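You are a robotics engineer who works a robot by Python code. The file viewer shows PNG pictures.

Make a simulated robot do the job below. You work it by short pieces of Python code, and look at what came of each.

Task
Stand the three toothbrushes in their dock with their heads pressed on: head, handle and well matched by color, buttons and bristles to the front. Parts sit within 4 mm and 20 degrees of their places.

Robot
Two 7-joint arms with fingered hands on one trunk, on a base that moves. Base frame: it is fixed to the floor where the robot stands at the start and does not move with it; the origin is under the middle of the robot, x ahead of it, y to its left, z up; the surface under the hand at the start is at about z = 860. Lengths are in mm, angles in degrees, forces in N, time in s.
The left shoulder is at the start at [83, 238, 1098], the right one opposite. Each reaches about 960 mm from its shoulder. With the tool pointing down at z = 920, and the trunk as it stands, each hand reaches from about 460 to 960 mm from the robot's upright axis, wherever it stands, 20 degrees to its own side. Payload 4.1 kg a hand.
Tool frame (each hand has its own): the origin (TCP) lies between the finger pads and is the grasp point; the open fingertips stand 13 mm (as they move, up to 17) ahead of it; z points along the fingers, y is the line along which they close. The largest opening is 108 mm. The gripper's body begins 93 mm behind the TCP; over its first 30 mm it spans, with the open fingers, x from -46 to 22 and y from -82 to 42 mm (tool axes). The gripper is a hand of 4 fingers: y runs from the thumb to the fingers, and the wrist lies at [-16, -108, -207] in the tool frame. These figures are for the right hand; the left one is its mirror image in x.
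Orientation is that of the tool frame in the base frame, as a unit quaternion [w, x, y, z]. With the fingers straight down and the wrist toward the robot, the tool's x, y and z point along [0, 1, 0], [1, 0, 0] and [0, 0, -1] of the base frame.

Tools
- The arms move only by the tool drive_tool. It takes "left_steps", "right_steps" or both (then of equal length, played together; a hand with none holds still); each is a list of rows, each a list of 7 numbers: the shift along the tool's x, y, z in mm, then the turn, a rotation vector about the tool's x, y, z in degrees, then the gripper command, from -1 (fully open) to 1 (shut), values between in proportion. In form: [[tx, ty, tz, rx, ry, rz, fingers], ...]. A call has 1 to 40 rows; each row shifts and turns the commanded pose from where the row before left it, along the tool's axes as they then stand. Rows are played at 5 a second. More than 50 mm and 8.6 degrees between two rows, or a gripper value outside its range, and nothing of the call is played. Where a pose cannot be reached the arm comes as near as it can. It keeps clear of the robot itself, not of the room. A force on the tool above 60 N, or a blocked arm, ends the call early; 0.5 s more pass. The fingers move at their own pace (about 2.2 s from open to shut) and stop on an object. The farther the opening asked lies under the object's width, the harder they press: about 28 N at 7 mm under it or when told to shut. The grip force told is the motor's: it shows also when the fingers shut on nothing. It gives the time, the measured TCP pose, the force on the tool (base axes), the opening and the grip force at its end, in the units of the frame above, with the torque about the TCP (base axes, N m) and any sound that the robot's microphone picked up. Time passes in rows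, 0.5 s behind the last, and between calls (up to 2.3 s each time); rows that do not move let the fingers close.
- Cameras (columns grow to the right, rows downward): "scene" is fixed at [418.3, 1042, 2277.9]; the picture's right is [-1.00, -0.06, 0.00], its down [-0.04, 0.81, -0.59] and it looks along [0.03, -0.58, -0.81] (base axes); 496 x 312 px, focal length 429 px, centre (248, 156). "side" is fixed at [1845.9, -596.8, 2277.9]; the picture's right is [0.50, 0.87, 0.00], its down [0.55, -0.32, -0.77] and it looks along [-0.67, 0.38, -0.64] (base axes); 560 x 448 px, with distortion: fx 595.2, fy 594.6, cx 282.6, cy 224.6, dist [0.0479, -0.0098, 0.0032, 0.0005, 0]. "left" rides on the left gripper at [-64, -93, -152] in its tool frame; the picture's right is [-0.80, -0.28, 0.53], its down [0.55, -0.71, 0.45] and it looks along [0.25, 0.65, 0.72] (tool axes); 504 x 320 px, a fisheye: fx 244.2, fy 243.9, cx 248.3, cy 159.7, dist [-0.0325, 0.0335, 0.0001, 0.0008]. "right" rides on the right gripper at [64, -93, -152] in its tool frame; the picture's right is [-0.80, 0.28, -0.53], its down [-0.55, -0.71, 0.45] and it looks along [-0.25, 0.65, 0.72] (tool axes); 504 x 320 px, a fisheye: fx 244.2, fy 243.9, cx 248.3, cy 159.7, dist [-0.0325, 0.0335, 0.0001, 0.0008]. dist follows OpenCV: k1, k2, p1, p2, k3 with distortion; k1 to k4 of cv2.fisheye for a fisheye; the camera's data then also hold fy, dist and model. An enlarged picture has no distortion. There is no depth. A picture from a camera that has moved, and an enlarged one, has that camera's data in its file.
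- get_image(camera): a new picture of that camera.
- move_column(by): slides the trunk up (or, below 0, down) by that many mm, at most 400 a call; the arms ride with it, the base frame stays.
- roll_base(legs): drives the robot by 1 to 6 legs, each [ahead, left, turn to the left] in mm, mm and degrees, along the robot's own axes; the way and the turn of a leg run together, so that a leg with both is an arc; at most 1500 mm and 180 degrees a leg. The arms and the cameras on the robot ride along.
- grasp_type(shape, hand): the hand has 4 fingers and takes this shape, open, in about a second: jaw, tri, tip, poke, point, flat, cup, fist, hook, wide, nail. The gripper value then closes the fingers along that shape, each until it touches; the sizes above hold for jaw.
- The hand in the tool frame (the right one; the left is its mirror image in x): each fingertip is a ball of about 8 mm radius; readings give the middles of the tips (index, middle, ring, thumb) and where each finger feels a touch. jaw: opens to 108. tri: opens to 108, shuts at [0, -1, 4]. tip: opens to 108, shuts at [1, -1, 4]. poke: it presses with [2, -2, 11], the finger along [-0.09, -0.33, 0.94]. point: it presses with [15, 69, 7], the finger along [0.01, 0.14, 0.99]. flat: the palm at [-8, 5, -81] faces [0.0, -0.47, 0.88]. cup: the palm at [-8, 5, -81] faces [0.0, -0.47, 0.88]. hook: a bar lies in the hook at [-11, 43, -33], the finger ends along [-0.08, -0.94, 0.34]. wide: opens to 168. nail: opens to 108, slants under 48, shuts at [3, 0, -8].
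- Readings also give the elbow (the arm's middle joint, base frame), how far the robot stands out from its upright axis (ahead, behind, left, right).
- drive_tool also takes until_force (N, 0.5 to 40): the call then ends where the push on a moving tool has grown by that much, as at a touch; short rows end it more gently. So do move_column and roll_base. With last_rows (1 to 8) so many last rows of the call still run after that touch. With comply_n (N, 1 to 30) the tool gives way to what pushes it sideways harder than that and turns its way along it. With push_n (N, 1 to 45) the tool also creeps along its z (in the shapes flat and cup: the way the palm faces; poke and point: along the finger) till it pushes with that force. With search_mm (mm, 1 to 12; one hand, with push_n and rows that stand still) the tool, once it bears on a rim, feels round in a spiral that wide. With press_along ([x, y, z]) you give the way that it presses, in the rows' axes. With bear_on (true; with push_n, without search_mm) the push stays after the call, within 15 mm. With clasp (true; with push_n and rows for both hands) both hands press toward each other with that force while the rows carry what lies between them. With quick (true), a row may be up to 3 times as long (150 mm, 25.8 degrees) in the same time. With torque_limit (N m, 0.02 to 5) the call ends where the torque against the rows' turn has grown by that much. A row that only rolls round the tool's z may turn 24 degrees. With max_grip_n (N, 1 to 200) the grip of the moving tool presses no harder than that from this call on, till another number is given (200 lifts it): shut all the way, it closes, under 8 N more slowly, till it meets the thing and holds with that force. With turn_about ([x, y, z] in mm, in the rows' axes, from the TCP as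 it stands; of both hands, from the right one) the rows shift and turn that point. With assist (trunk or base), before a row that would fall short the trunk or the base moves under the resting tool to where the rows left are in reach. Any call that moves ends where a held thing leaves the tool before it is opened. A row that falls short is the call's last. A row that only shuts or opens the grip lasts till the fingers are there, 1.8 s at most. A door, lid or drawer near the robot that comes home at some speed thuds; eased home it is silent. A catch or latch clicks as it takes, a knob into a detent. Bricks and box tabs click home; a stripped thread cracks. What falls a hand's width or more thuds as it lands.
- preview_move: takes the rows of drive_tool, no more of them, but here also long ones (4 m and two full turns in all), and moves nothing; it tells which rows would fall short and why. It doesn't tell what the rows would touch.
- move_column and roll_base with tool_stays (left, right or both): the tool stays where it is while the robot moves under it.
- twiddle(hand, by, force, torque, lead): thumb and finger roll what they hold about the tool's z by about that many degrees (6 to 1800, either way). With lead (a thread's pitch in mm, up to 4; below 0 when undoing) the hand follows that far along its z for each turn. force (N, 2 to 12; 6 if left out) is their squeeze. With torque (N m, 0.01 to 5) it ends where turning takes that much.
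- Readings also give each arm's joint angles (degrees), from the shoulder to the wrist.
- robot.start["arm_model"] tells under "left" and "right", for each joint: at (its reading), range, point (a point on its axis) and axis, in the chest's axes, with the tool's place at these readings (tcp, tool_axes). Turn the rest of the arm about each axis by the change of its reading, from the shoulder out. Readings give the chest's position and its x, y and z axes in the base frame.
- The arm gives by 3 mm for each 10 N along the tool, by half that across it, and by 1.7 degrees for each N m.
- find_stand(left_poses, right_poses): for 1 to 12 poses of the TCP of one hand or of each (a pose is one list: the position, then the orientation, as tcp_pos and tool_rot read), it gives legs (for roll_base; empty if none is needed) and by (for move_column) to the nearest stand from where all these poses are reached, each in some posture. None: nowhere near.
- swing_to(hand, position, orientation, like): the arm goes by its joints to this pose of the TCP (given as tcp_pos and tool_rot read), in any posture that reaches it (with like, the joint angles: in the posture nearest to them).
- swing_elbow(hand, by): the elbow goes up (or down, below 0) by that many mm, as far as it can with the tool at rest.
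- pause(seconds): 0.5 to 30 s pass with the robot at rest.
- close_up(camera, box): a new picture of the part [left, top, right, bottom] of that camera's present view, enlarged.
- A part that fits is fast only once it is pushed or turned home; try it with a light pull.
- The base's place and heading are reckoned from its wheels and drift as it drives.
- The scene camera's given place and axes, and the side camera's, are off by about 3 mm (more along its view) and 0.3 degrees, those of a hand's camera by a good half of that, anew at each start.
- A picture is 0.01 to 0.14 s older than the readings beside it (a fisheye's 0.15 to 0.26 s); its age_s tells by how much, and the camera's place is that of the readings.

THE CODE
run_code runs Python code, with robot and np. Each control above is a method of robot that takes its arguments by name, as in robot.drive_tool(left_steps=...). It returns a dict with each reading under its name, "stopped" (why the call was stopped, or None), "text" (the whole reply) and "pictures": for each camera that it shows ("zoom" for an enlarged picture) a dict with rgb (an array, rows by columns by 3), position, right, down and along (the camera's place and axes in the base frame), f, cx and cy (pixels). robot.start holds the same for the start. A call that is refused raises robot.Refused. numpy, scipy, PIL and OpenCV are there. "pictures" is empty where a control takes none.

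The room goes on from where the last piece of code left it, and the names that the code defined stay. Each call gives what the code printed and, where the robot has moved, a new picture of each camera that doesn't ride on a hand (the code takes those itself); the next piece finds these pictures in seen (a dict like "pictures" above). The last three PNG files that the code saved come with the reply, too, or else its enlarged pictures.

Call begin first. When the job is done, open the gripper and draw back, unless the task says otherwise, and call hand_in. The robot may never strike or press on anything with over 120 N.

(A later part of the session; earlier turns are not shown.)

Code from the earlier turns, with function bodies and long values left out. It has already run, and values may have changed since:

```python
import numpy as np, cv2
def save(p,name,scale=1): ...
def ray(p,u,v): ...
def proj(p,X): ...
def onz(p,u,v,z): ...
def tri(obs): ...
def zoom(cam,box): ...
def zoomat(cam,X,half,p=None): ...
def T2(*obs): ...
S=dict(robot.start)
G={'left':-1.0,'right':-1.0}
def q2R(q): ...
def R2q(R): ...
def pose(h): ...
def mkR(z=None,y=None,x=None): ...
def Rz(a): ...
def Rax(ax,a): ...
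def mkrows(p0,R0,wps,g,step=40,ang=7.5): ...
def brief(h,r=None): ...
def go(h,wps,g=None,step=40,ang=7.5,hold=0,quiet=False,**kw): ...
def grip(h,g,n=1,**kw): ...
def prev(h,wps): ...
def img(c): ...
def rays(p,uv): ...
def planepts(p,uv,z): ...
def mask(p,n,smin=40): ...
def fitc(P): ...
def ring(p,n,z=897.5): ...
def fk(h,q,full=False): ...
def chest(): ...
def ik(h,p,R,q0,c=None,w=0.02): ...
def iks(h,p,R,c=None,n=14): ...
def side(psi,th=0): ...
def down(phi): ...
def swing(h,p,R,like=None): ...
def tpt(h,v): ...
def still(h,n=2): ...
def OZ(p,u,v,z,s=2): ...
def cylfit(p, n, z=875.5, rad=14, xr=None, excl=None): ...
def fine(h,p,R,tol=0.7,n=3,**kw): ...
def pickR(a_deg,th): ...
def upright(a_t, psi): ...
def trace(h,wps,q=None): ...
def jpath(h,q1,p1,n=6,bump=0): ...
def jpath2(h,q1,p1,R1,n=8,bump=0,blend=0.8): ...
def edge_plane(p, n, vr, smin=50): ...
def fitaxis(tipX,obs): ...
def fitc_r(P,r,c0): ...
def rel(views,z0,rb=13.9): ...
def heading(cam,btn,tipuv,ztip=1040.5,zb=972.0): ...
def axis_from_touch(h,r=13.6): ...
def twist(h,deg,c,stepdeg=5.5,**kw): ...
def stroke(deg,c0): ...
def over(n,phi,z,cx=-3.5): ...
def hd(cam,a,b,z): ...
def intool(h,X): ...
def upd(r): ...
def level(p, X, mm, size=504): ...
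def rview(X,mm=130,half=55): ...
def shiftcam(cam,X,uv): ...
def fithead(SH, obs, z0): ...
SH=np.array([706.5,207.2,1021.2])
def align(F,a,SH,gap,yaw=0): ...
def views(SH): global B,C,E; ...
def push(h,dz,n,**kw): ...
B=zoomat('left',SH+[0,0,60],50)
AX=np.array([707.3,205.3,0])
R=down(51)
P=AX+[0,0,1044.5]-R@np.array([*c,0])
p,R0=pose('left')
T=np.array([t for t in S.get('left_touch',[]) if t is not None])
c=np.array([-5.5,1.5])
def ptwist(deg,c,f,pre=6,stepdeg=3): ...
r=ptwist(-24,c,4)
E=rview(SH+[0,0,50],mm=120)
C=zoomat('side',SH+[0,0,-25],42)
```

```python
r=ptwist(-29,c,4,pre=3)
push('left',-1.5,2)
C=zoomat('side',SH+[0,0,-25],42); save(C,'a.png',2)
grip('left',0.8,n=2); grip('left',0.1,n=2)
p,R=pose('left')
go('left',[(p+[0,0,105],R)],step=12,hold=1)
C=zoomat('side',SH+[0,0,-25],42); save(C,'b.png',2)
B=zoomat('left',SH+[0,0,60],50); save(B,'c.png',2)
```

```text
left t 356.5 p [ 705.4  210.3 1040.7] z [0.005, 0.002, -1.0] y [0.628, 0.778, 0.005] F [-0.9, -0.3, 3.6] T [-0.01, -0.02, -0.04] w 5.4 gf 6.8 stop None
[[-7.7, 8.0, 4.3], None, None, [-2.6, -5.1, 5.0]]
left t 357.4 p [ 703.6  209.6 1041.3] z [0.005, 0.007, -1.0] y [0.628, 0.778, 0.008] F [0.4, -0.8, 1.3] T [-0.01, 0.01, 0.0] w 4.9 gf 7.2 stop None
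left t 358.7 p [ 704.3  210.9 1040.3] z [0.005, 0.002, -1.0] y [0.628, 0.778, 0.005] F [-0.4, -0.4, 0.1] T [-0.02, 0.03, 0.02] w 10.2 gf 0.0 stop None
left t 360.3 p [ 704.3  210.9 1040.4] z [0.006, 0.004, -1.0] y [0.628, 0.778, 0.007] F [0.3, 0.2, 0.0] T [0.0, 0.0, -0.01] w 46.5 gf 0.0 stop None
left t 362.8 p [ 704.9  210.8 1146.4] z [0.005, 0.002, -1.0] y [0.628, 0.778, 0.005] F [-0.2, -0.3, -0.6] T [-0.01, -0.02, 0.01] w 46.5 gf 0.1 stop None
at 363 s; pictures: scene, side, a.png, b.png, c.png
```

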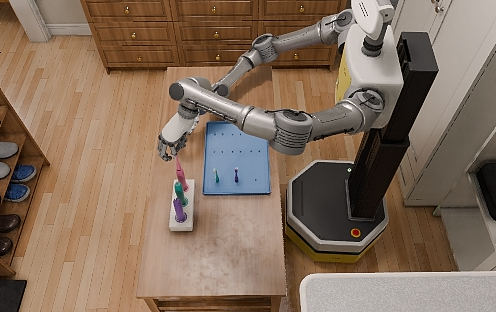

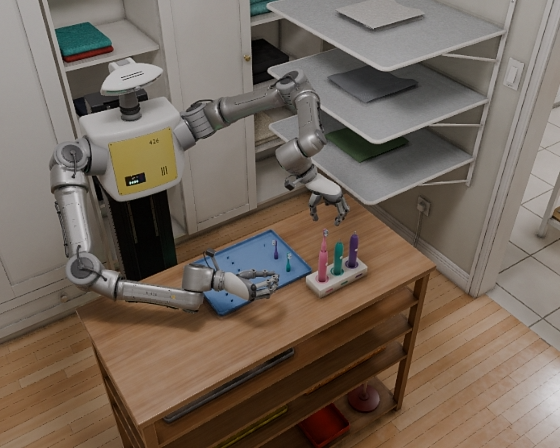

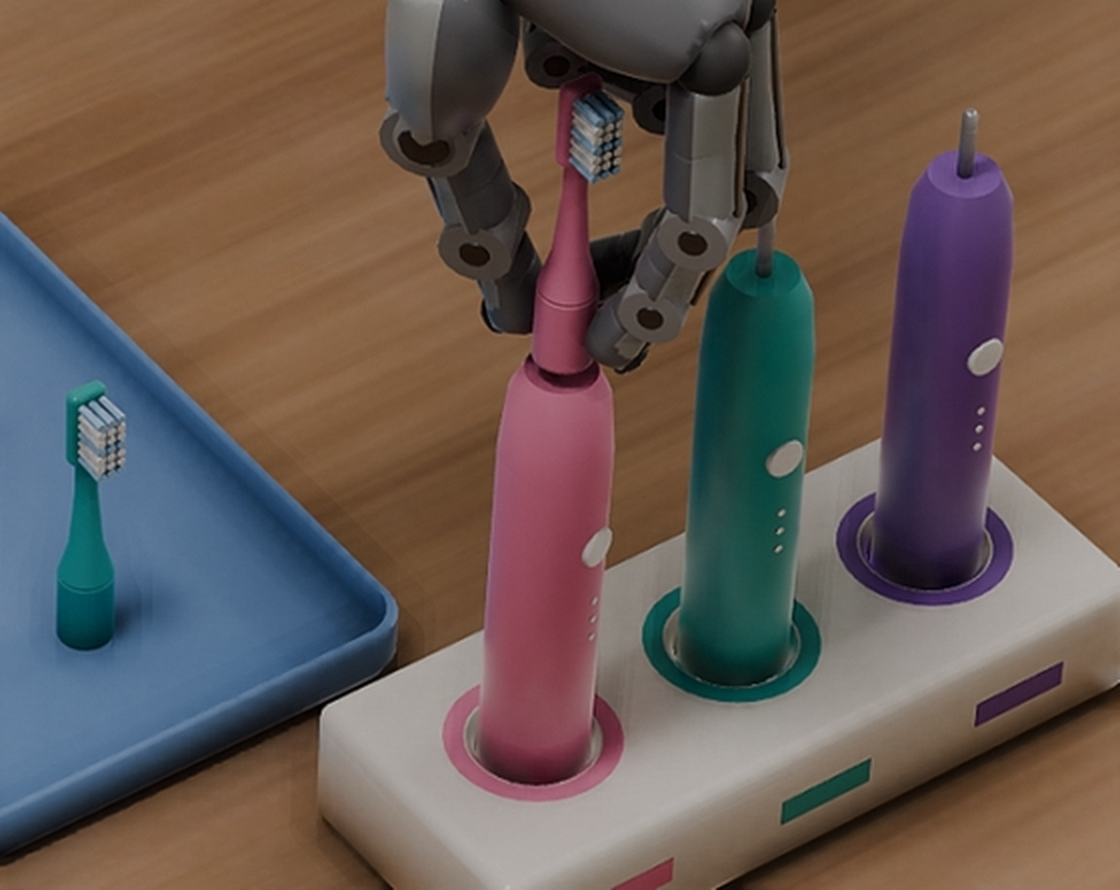

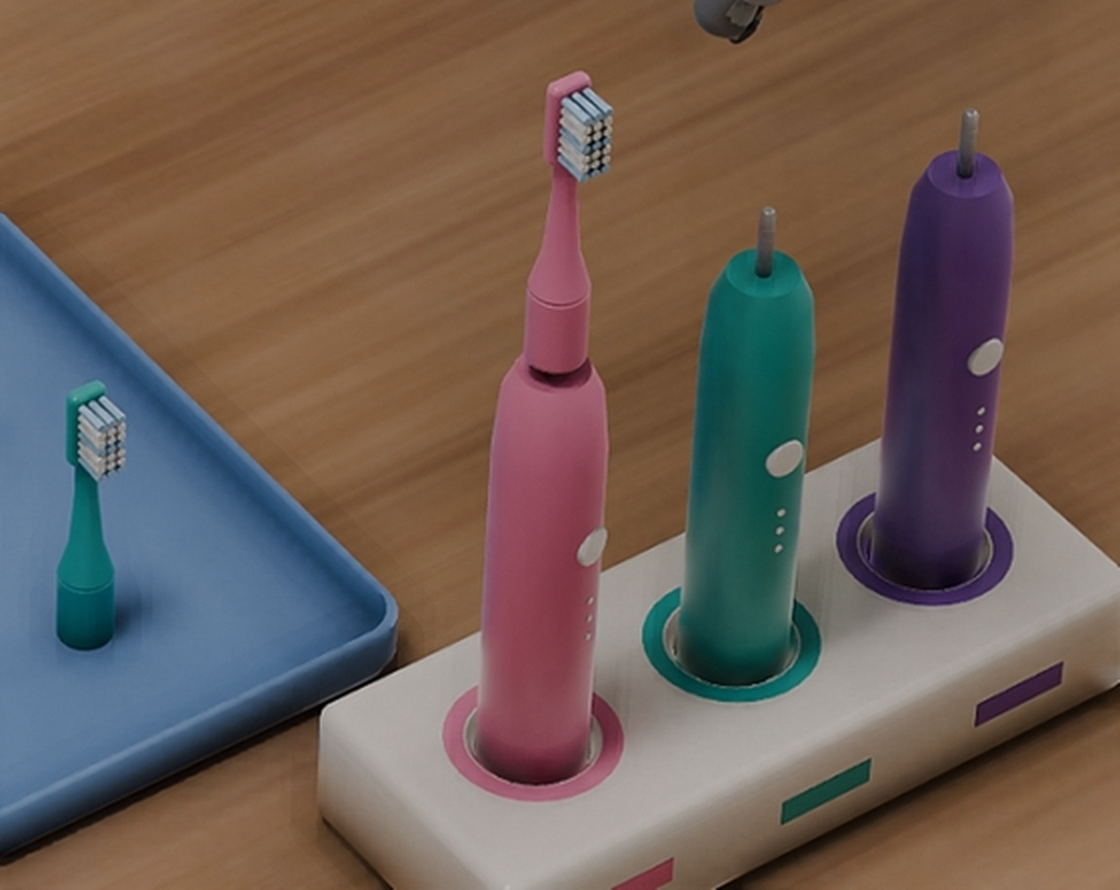

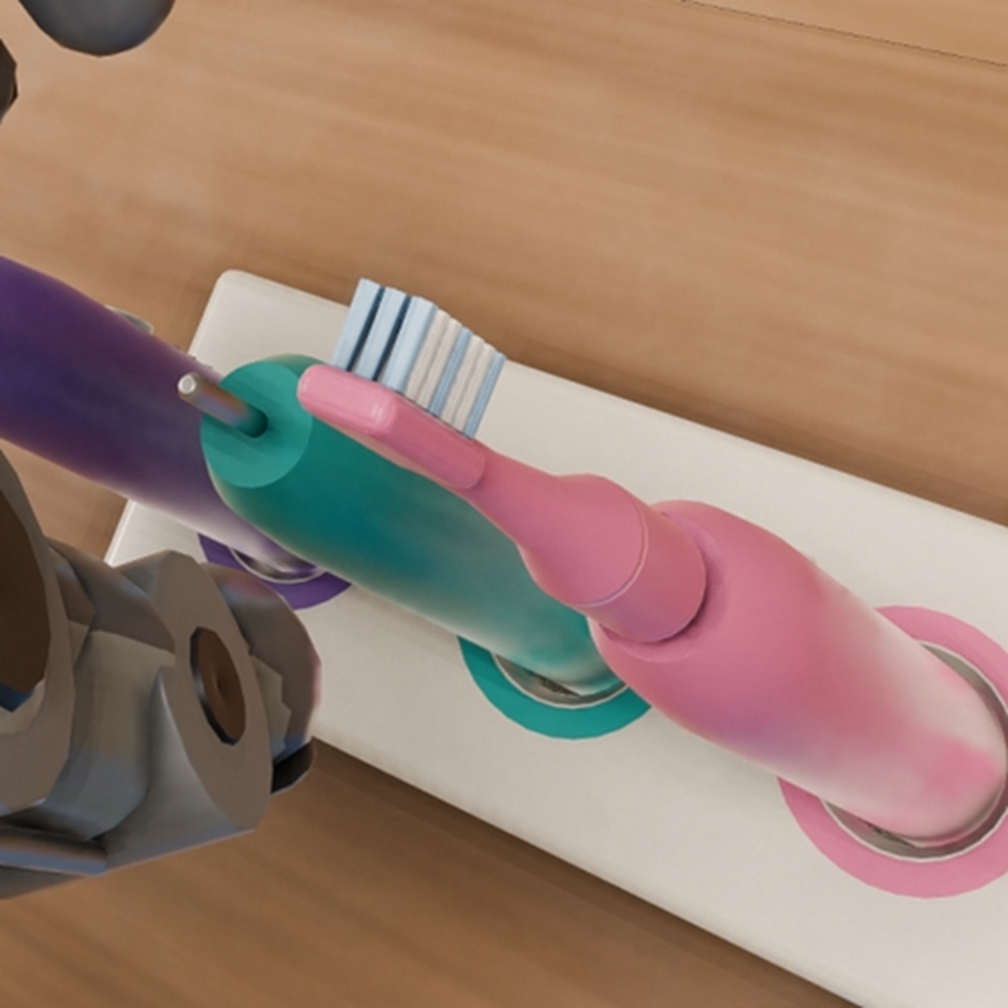

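```python
def button_heading(cam,n,btn,edges):
    # edges: left and right silhouette of the handle on the button's row
    o,dl=ray(cam,edges[0]/2,btn[1]/2); _,dr=ray(cam,edges[1]/2,btn[1]/2); _,db=ray(cam,btn[0]/2,btn[1]/2)
    return None
C=zoomat('side',SH+[0,0,-45],16); save(C,'a.png',2)
C3=zoomat('side',SH+[0,0,50],24); save(C3,'b.png',2)
print('head',hd(B,(363,372),(392,290),1108),'top',OZ(B,347,397,1109.5))
```

```text
head (5.6, 8.4) top [ 706.4  207.4 1109.5]
at 363 s; pictures: a.png, b.png
```

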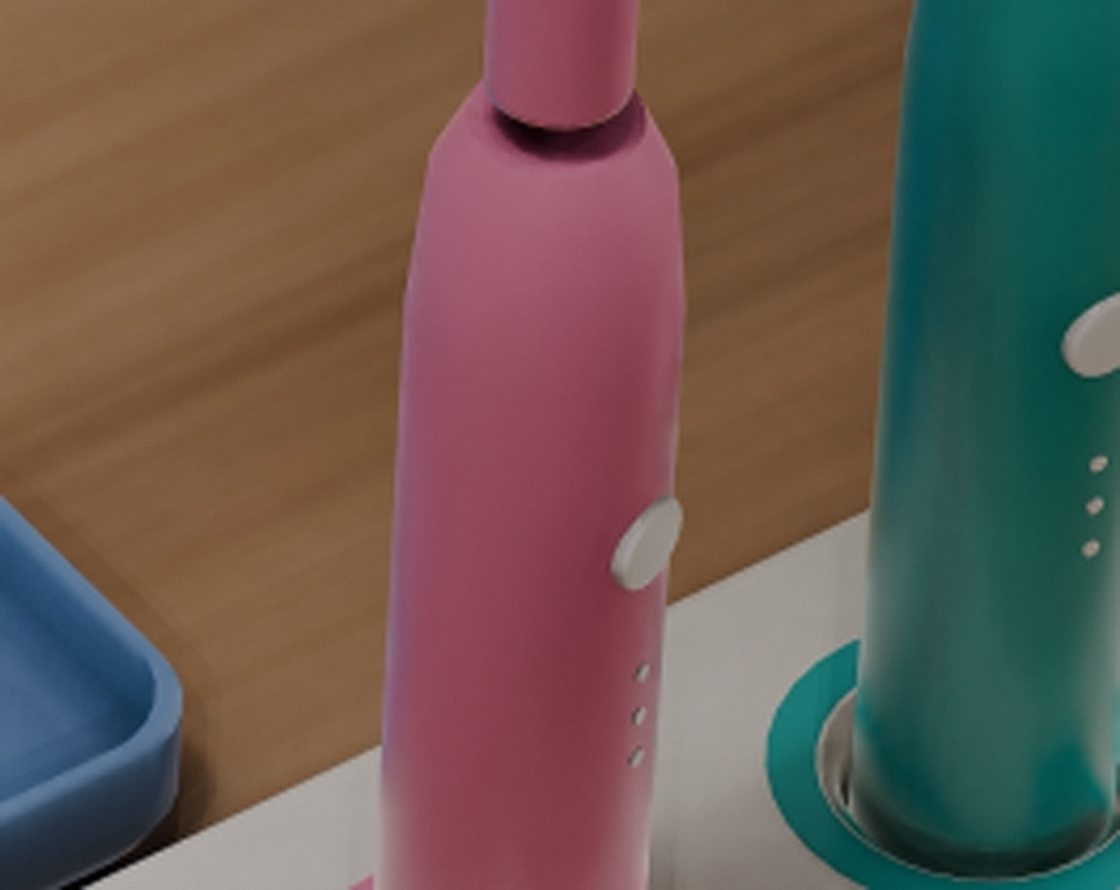

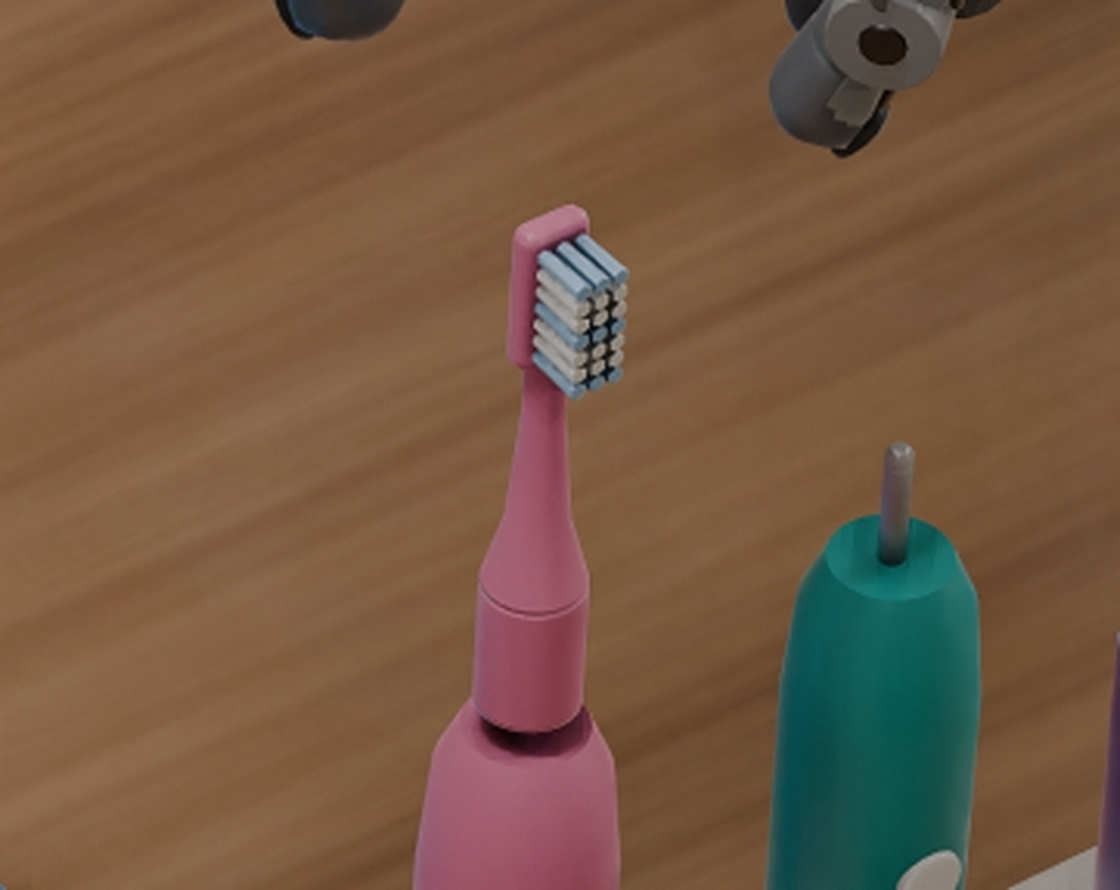

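```python
c=np.array([-5.3,1.5]); AX=np.array([707.7,206.3,0])
R=down(20); P=AX+[0,0,1045]-R@np.array([*c,0]); print(P)
r=go('left',[(P+[0,0,95],R)],step=8,hold=1)
r=go('left',[(P+[0,0,30],R)],step=8,until_force=2,hold=1)
r=go('left',[(P,R)],step=5,until_force=2,hold=1)
fine('left',P,R,tol=1.2,n=2)
grip('left',0.66,n=2)
grip('left',0.95,n=1,max_grip_n=7); still('left',2); brief('left'); print(S['left_fingertips'],S.get('left_touch'))
T=np.array([t for t in S.get('left_touch',[]) if t is not None])
c=T[:,:2].mean(0) if len(T)==2 else axis_from_touch('left',7.0); print(c)
C=zoomat('side',SH+[0,0,-5],36); save(C,'a.png',2)
r=ptwist(-18,c,4.5,pre=6)
C=zoomat('side',SH+[0,0,-5],36); save(C,'b.png',2)
E=rview(SH+[0,0,50],mm=120); save(E,'c.png',2)
```

```text
[ 704.5  210.8 1045. ]
left t 364.4 p [ 702.9  208.4 1140.3] z [-0.001, -0.002, -1.0] y [0.941, 0.339, -0.002] F [-0.1, -0.6, -0.1] T [-0.01, 0.02, 0.0] w 46.5 gf 0.0 stop None
left t 367.3 p [ 707.   211.8 1075.3] z [-0.001, -0.002, -1.0] y [0.94, 0.341, -0.002] F [-0.1, 0.4, 0.0] T [0.0, -0.04, 0.0] w 46.5 gf 0.2 stop None
left t 369.2 p [ 702.6  213.1 1046.1] z [-0.007, 0.005, -1.0] y [0.937, 0.35, -0.005] F [1.0, -0.2, -0.6] T [-0.02, 0.01, 0.02] w 46.5 gf 0.0 stop None
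left t 370.5 p [ 703.9  211.9 1044.2] z [0.002, -0.004, -1.0] y [0.94, 0.341, 0.001] F [1.0, -0.1, 0.1] T [-0.02, 0.03, 0.01] w 46.5 gf 0.1 stop None
left t 371.7 p [ 703.7  212.1 1044. ] z [0.002, -0.004, -1.0] y [0.94, 0.341, 0.001] F [-0.8, -0.2, 0.9] T [0.01, -0.01, 0.0] w 16.4 gf 0.0 stop None
left t 372.8 p [ 703.8  212.1 1043.9] z [0.002, -0.004, -1.0] y [0.94, 0.341, 0.001] F [0.0, 0.5, 0.4] T [0.01, 0.0, 0.01] w 7.6 gf 4.1 stop None
left t 373.7 p [ 703.8  212.1 1044. ] z [0.002, -0.004, -1.0] y [0.94, 0.341, 0.001] F [-0.2, 0.4, -0.3] T [-0.02, -0.03, 0.02] w 5.8 gf 5.1 stop None
[[-10.7, 10.8, 5.0], [9.7, 8.1, 3.3], [27.2, -5.6, -68.2], [0.0, -11.8, 2.6]] [[-10.2, 5.3, 5.3], None, None, [-5.3, -7.5, 2.9]]
[-7.8 -1.1]
left t 376.5 p [ 702.2  210.9 1042.8] z [0.011, -0.01, -1.0] y [0.791, 0.611, 0.003] F [0.1, -0.1, 3.8] T [-0.03, -0.03, -0.03] w 4.9 gf 7.3 stop None
[[-9.4, 4.9, 5.6], None, None, [-4.8, -7.5, 2.5]]
at 376 s; pictures: scene, side, a.png, b.png, c.png
```

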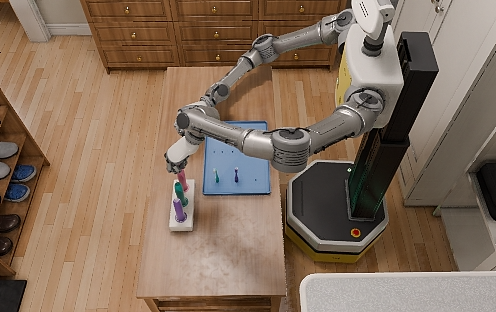

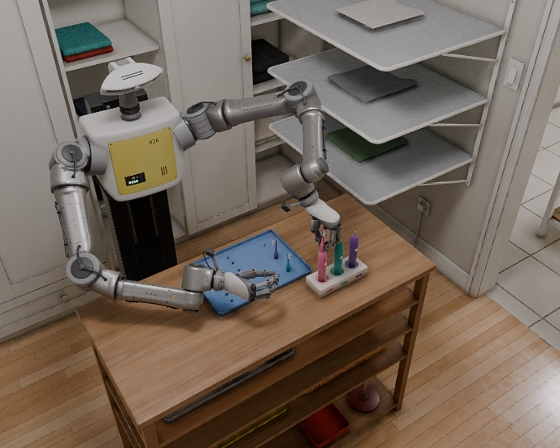

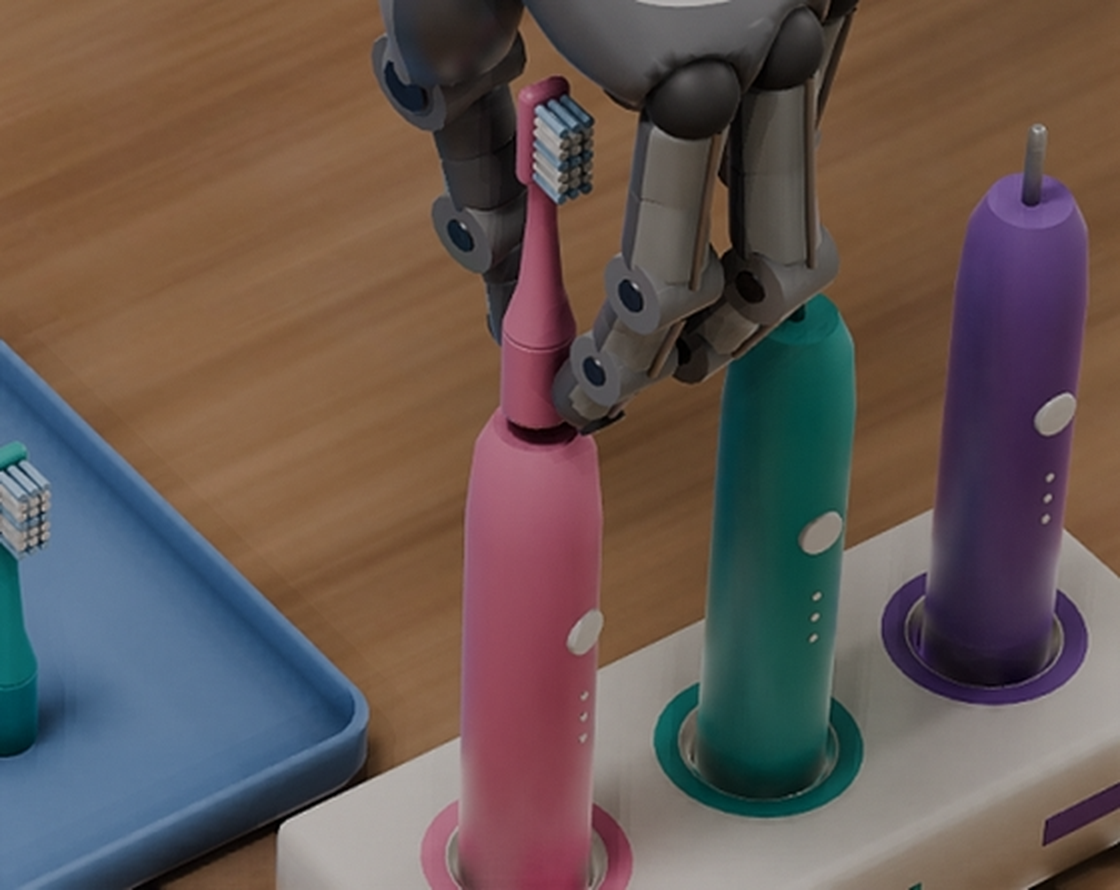

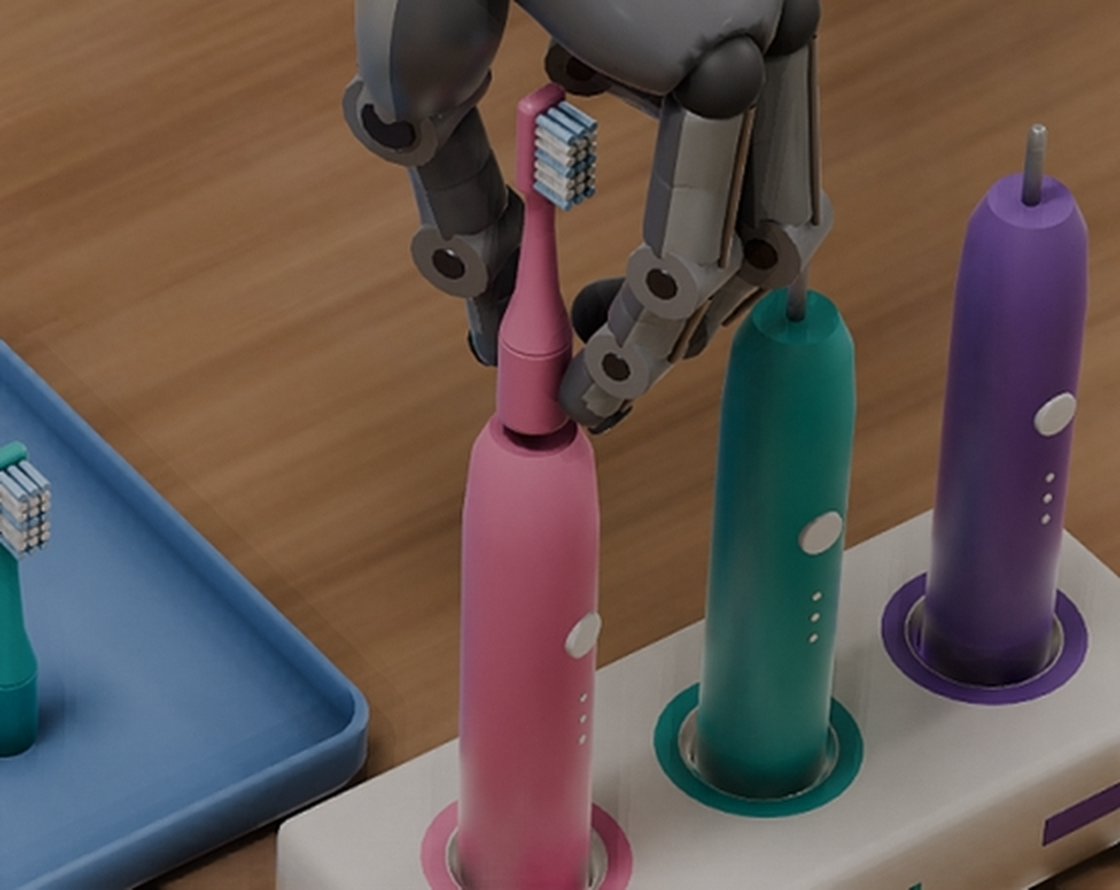

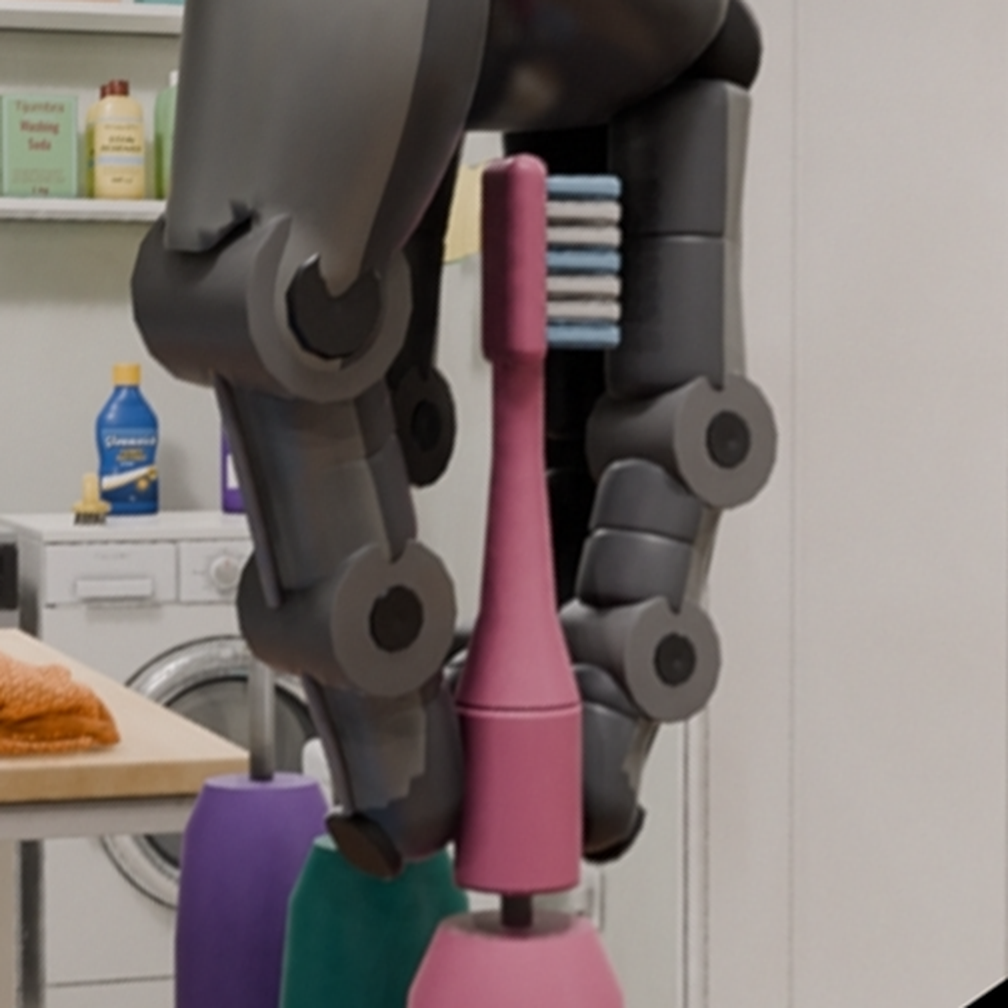

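```python
still('left',2); brief('left'); print(S.get('left_touch'), S['left_fingertips'], S['left_gripper_width'], S['left_finger_force'])
print(S['left_joint angles'])
views(SH)
```

```text
left t 376.9 p [ 702.3  211.1 1042.7] z [0.011, -0.01, -1.0] y [0.79, 0.613, 0.003] F [0.5, -0.2, 4.1] T [-0.02, -0.05, 0.03] w 4.9 gf 6.8 stop None
[[-10.0, 4.7, 5.2], None, None, [-5.2, -7.1, 2.9]] [[-10.1, 9.7, 4.9], [9.8, 6.2, 2.1], [27.0, -5.0, -70.4], [-0.9, -11.4, 3.4]] 4.9 6.8
[102.9, 70.8, -104.1, 87.6, -105.2, 66.4, -99.0]
at 377 s; pictures: scene, side, c.png, a.png, b.png
```

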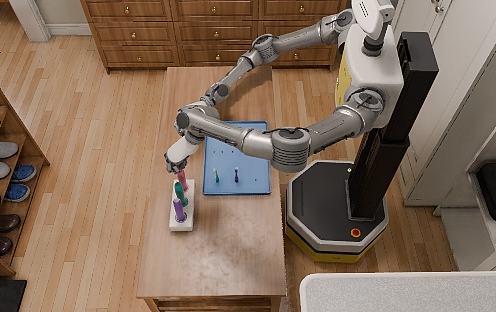

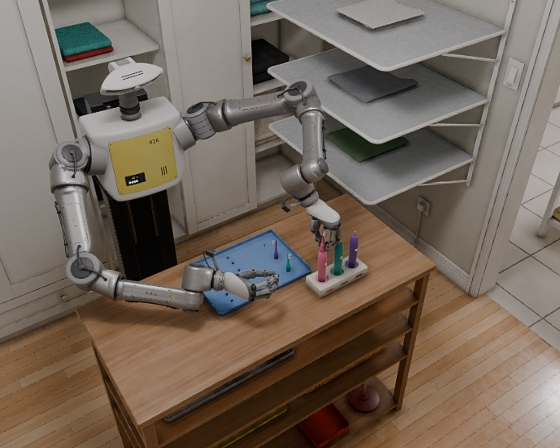

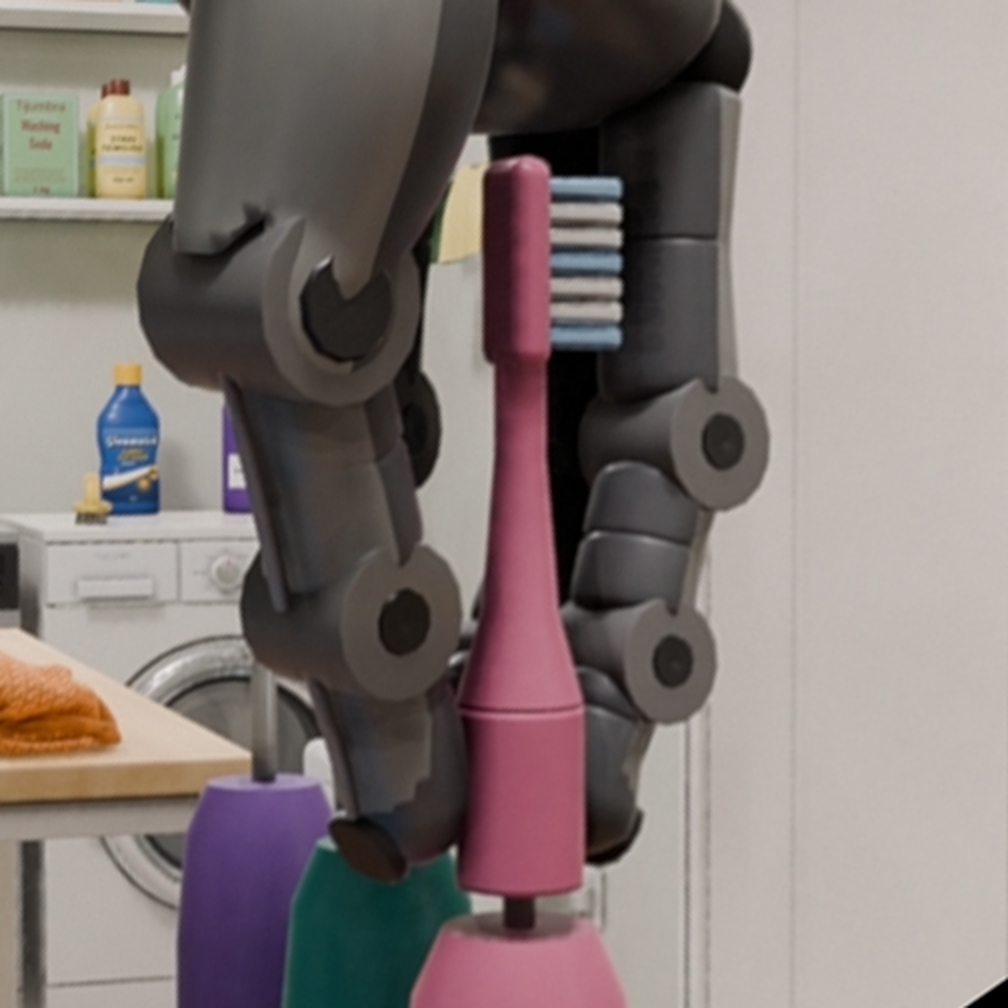

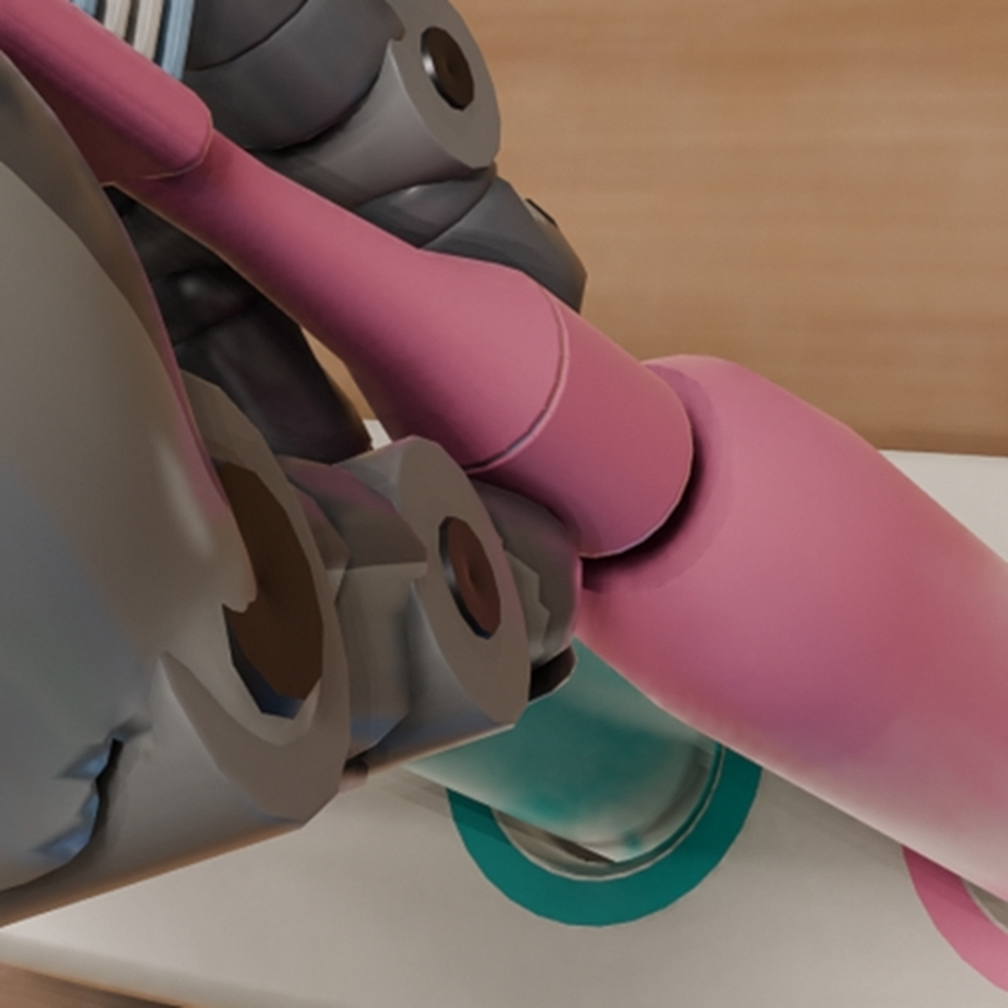

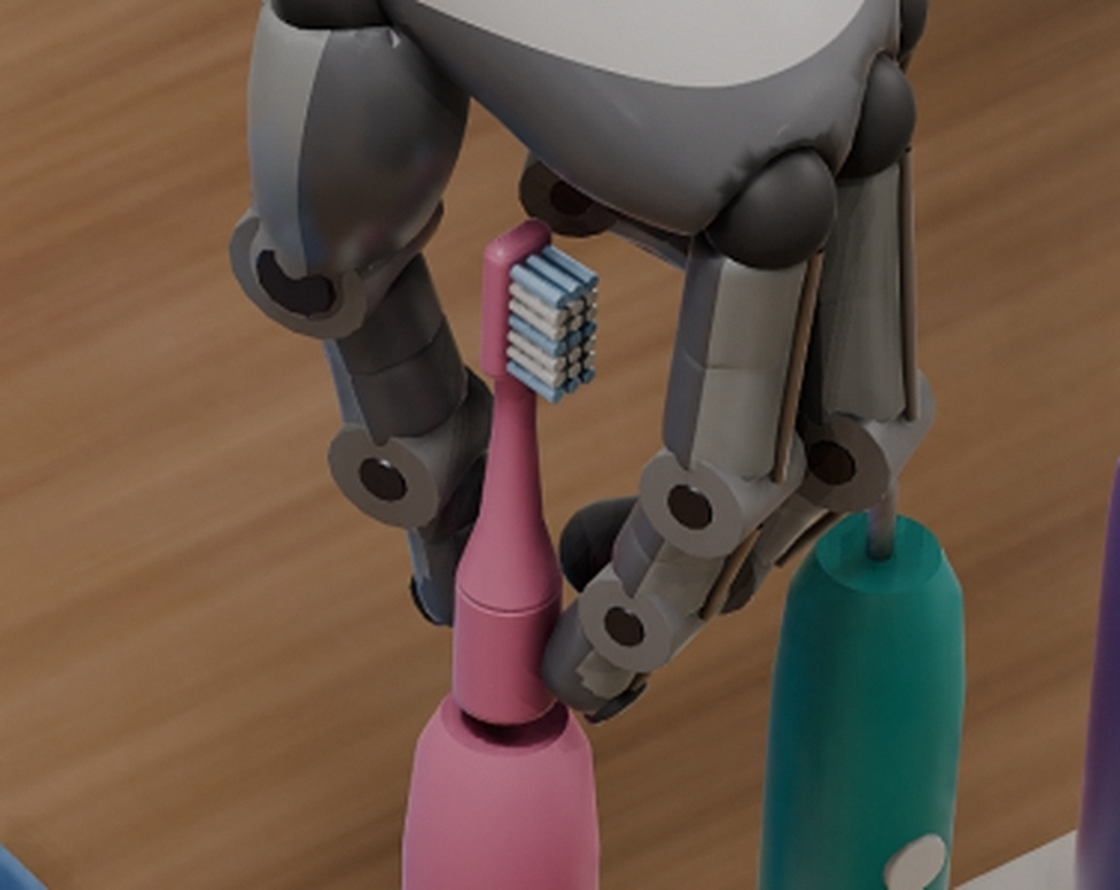

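```python
c=np.array([-10.0,-2.2])
print(tpt('left',[c[0],c[1],0]))
push('left',-1.5,2); still('left',2); brief('left'); print(S.get('left_touch'))
twist('left',15,c); print(S.get('left_touch'))
E=rview(SH+[0,0,10],mm=200,half=90); save(E,'c.png',2)
C=zoomat('side',SH+[0,20,-10],42); save(C,'b.png',2)
D=zoomat('scene',SH+[0,20,-10],42); save(D,'a.png',2)
```

```text
[ 706.7  201.9 1042.8]
left t 377.6 p [ 701.8  211.1 1043.1] z [0.01, -0.007, -1.0] y [0.79, 0.613, 0.003] F [-0.1, -0.6, 2.6] T [-0.03, -0.04, 0.02] w 4.6 gf 7.4 stop None
left t 378.0 p [ 701.7  211.1 1043.1] z [0.01, -0.007, -1.0] y [0.79, 0.613, 0.003] F [-0.1, 0.4, 2.7] T [-0.07, -0.02, -0.04] w 4.6 gf 7.2 stop None
[[-9.9, 5.4, 4.8], None, None, [-5.0, -6.4, 2.6]]
left t 379.2 p [ 704.9  213.1 1042.6] z [0.005, -0.003, -1.0] y [0.922, 0.388, 0.003] F [-0.4, 0.5, 2.4] T [0.0, 0.0, 0.03] w 4.6 gf 6.9 stop None
[[-10.2, 5.2, 4.9], None, None, [-4.7, -5.0, 2.9]]
at 379 s; pictures: scene, side, c.png, b.png, a.png
```

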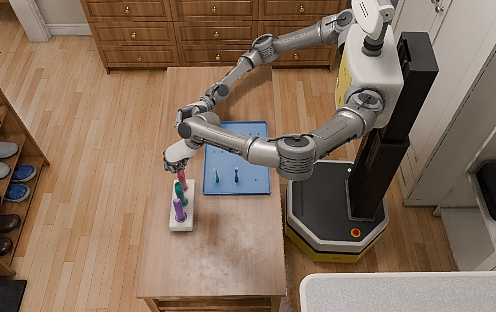

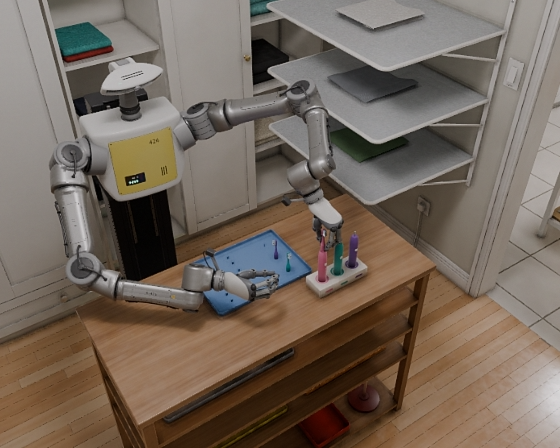

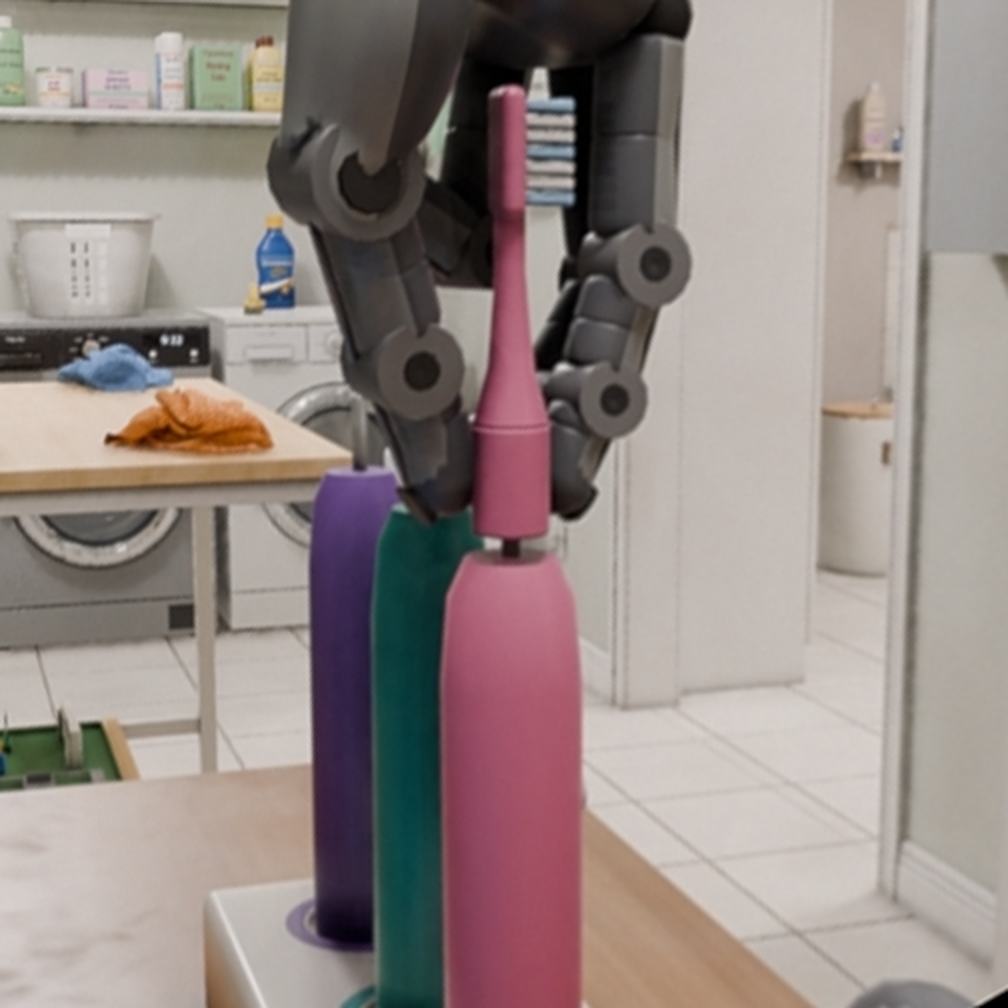

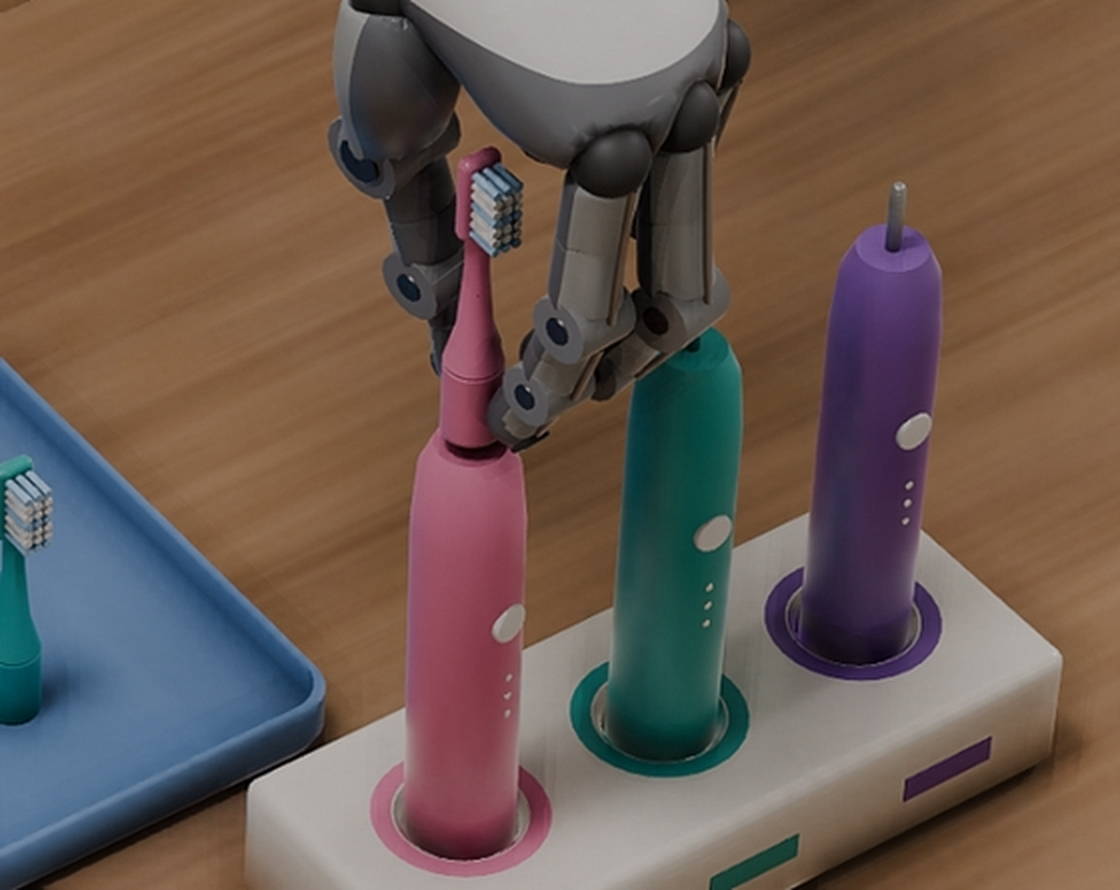

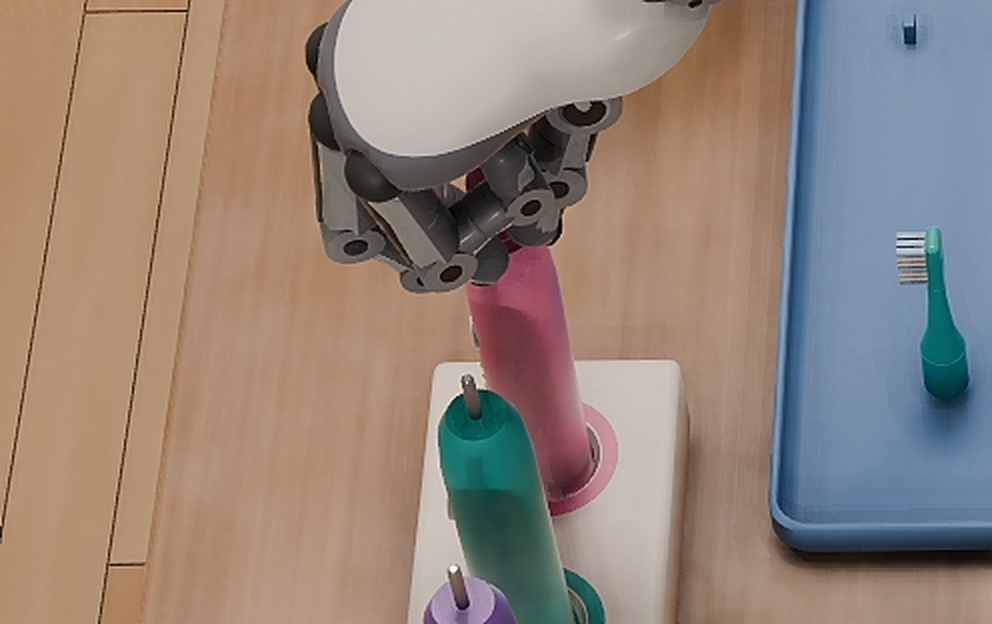

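```python
push('left',-1.5,2)
grip('left',0.88,1); grip('left',0.8,1); print(S.get('left_touch'))
grip('left',0.6,1); print(S.get('left_touch'))
p,R=pose('left')
# re-centre the open hand over the head before lifting
Xh=tpt('left',[c[0],c[1],0]); print(Xh)
grip('left',0.1,2); print(S.get('left_touch'), S['left_fingertips'])
E=rview(SH+[0,0,10],mm=200,half=90); save(E,'c.png',2)
C=zoomat('side',SH+[0,20,-10],42); save(C,'b.png',2)
```

```text
left t 380.0 p [ 704.9  211.2 1043.7] z [0.002, -0.004, -1.0] y [0.92, 0.391, 0.001] F [-0.2, 0.4, -0.4] T [0.0, -0.03, 0.0] w 4.5 gf 7.0 stop None
left t 380.5 p [ 705.1  211.1 1043.8] z [0.002, -0.004, -1.0] y [0.92, 0.391, 0.001] F [-0.4, 0.5, -0.2] T [0.03, 0.01, -0.01] w 5.9 gf 0.1 stop None
left t 381.3 p [ 705.1  211.2 1043.9] z [0.002, -0.004, -1.0] y [0.92, 0.391, 0.001] F [1.1, -0.4, 0.5] T [-0.01, 0.01, 0.0] w 9.3 gf 0.0 stop None
None
left t 382.2 p [ 705.1  211.1 1043.9] z [0.002, -0.004, -1.0] y [0.92, 0.391, 0.001] F [-0.3, 0.1, -0.4] T [0.04, -0.01, -0.04] w 21.6 gf 0.0 stop None
None
[ 707.   201.  1043.9]
left t 383.4 p [ 705.1  211.1 1043.9] z [0.002, -0.004, -1.0] y [0.92, 0.391, 0.001] F [0.1, -0.1, -0.4] T [0.0, 0.0, 0.04] w 46.6 gf 0.0 stop None
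None [[-8.8, 30.9, 4.3], [8.9, 31.8, 4.1], [26.5, -7.2, -59.2], [3.4, -31.8, 3.3]]
at 383 s; pictures: scene, side, c.png, b.png
```

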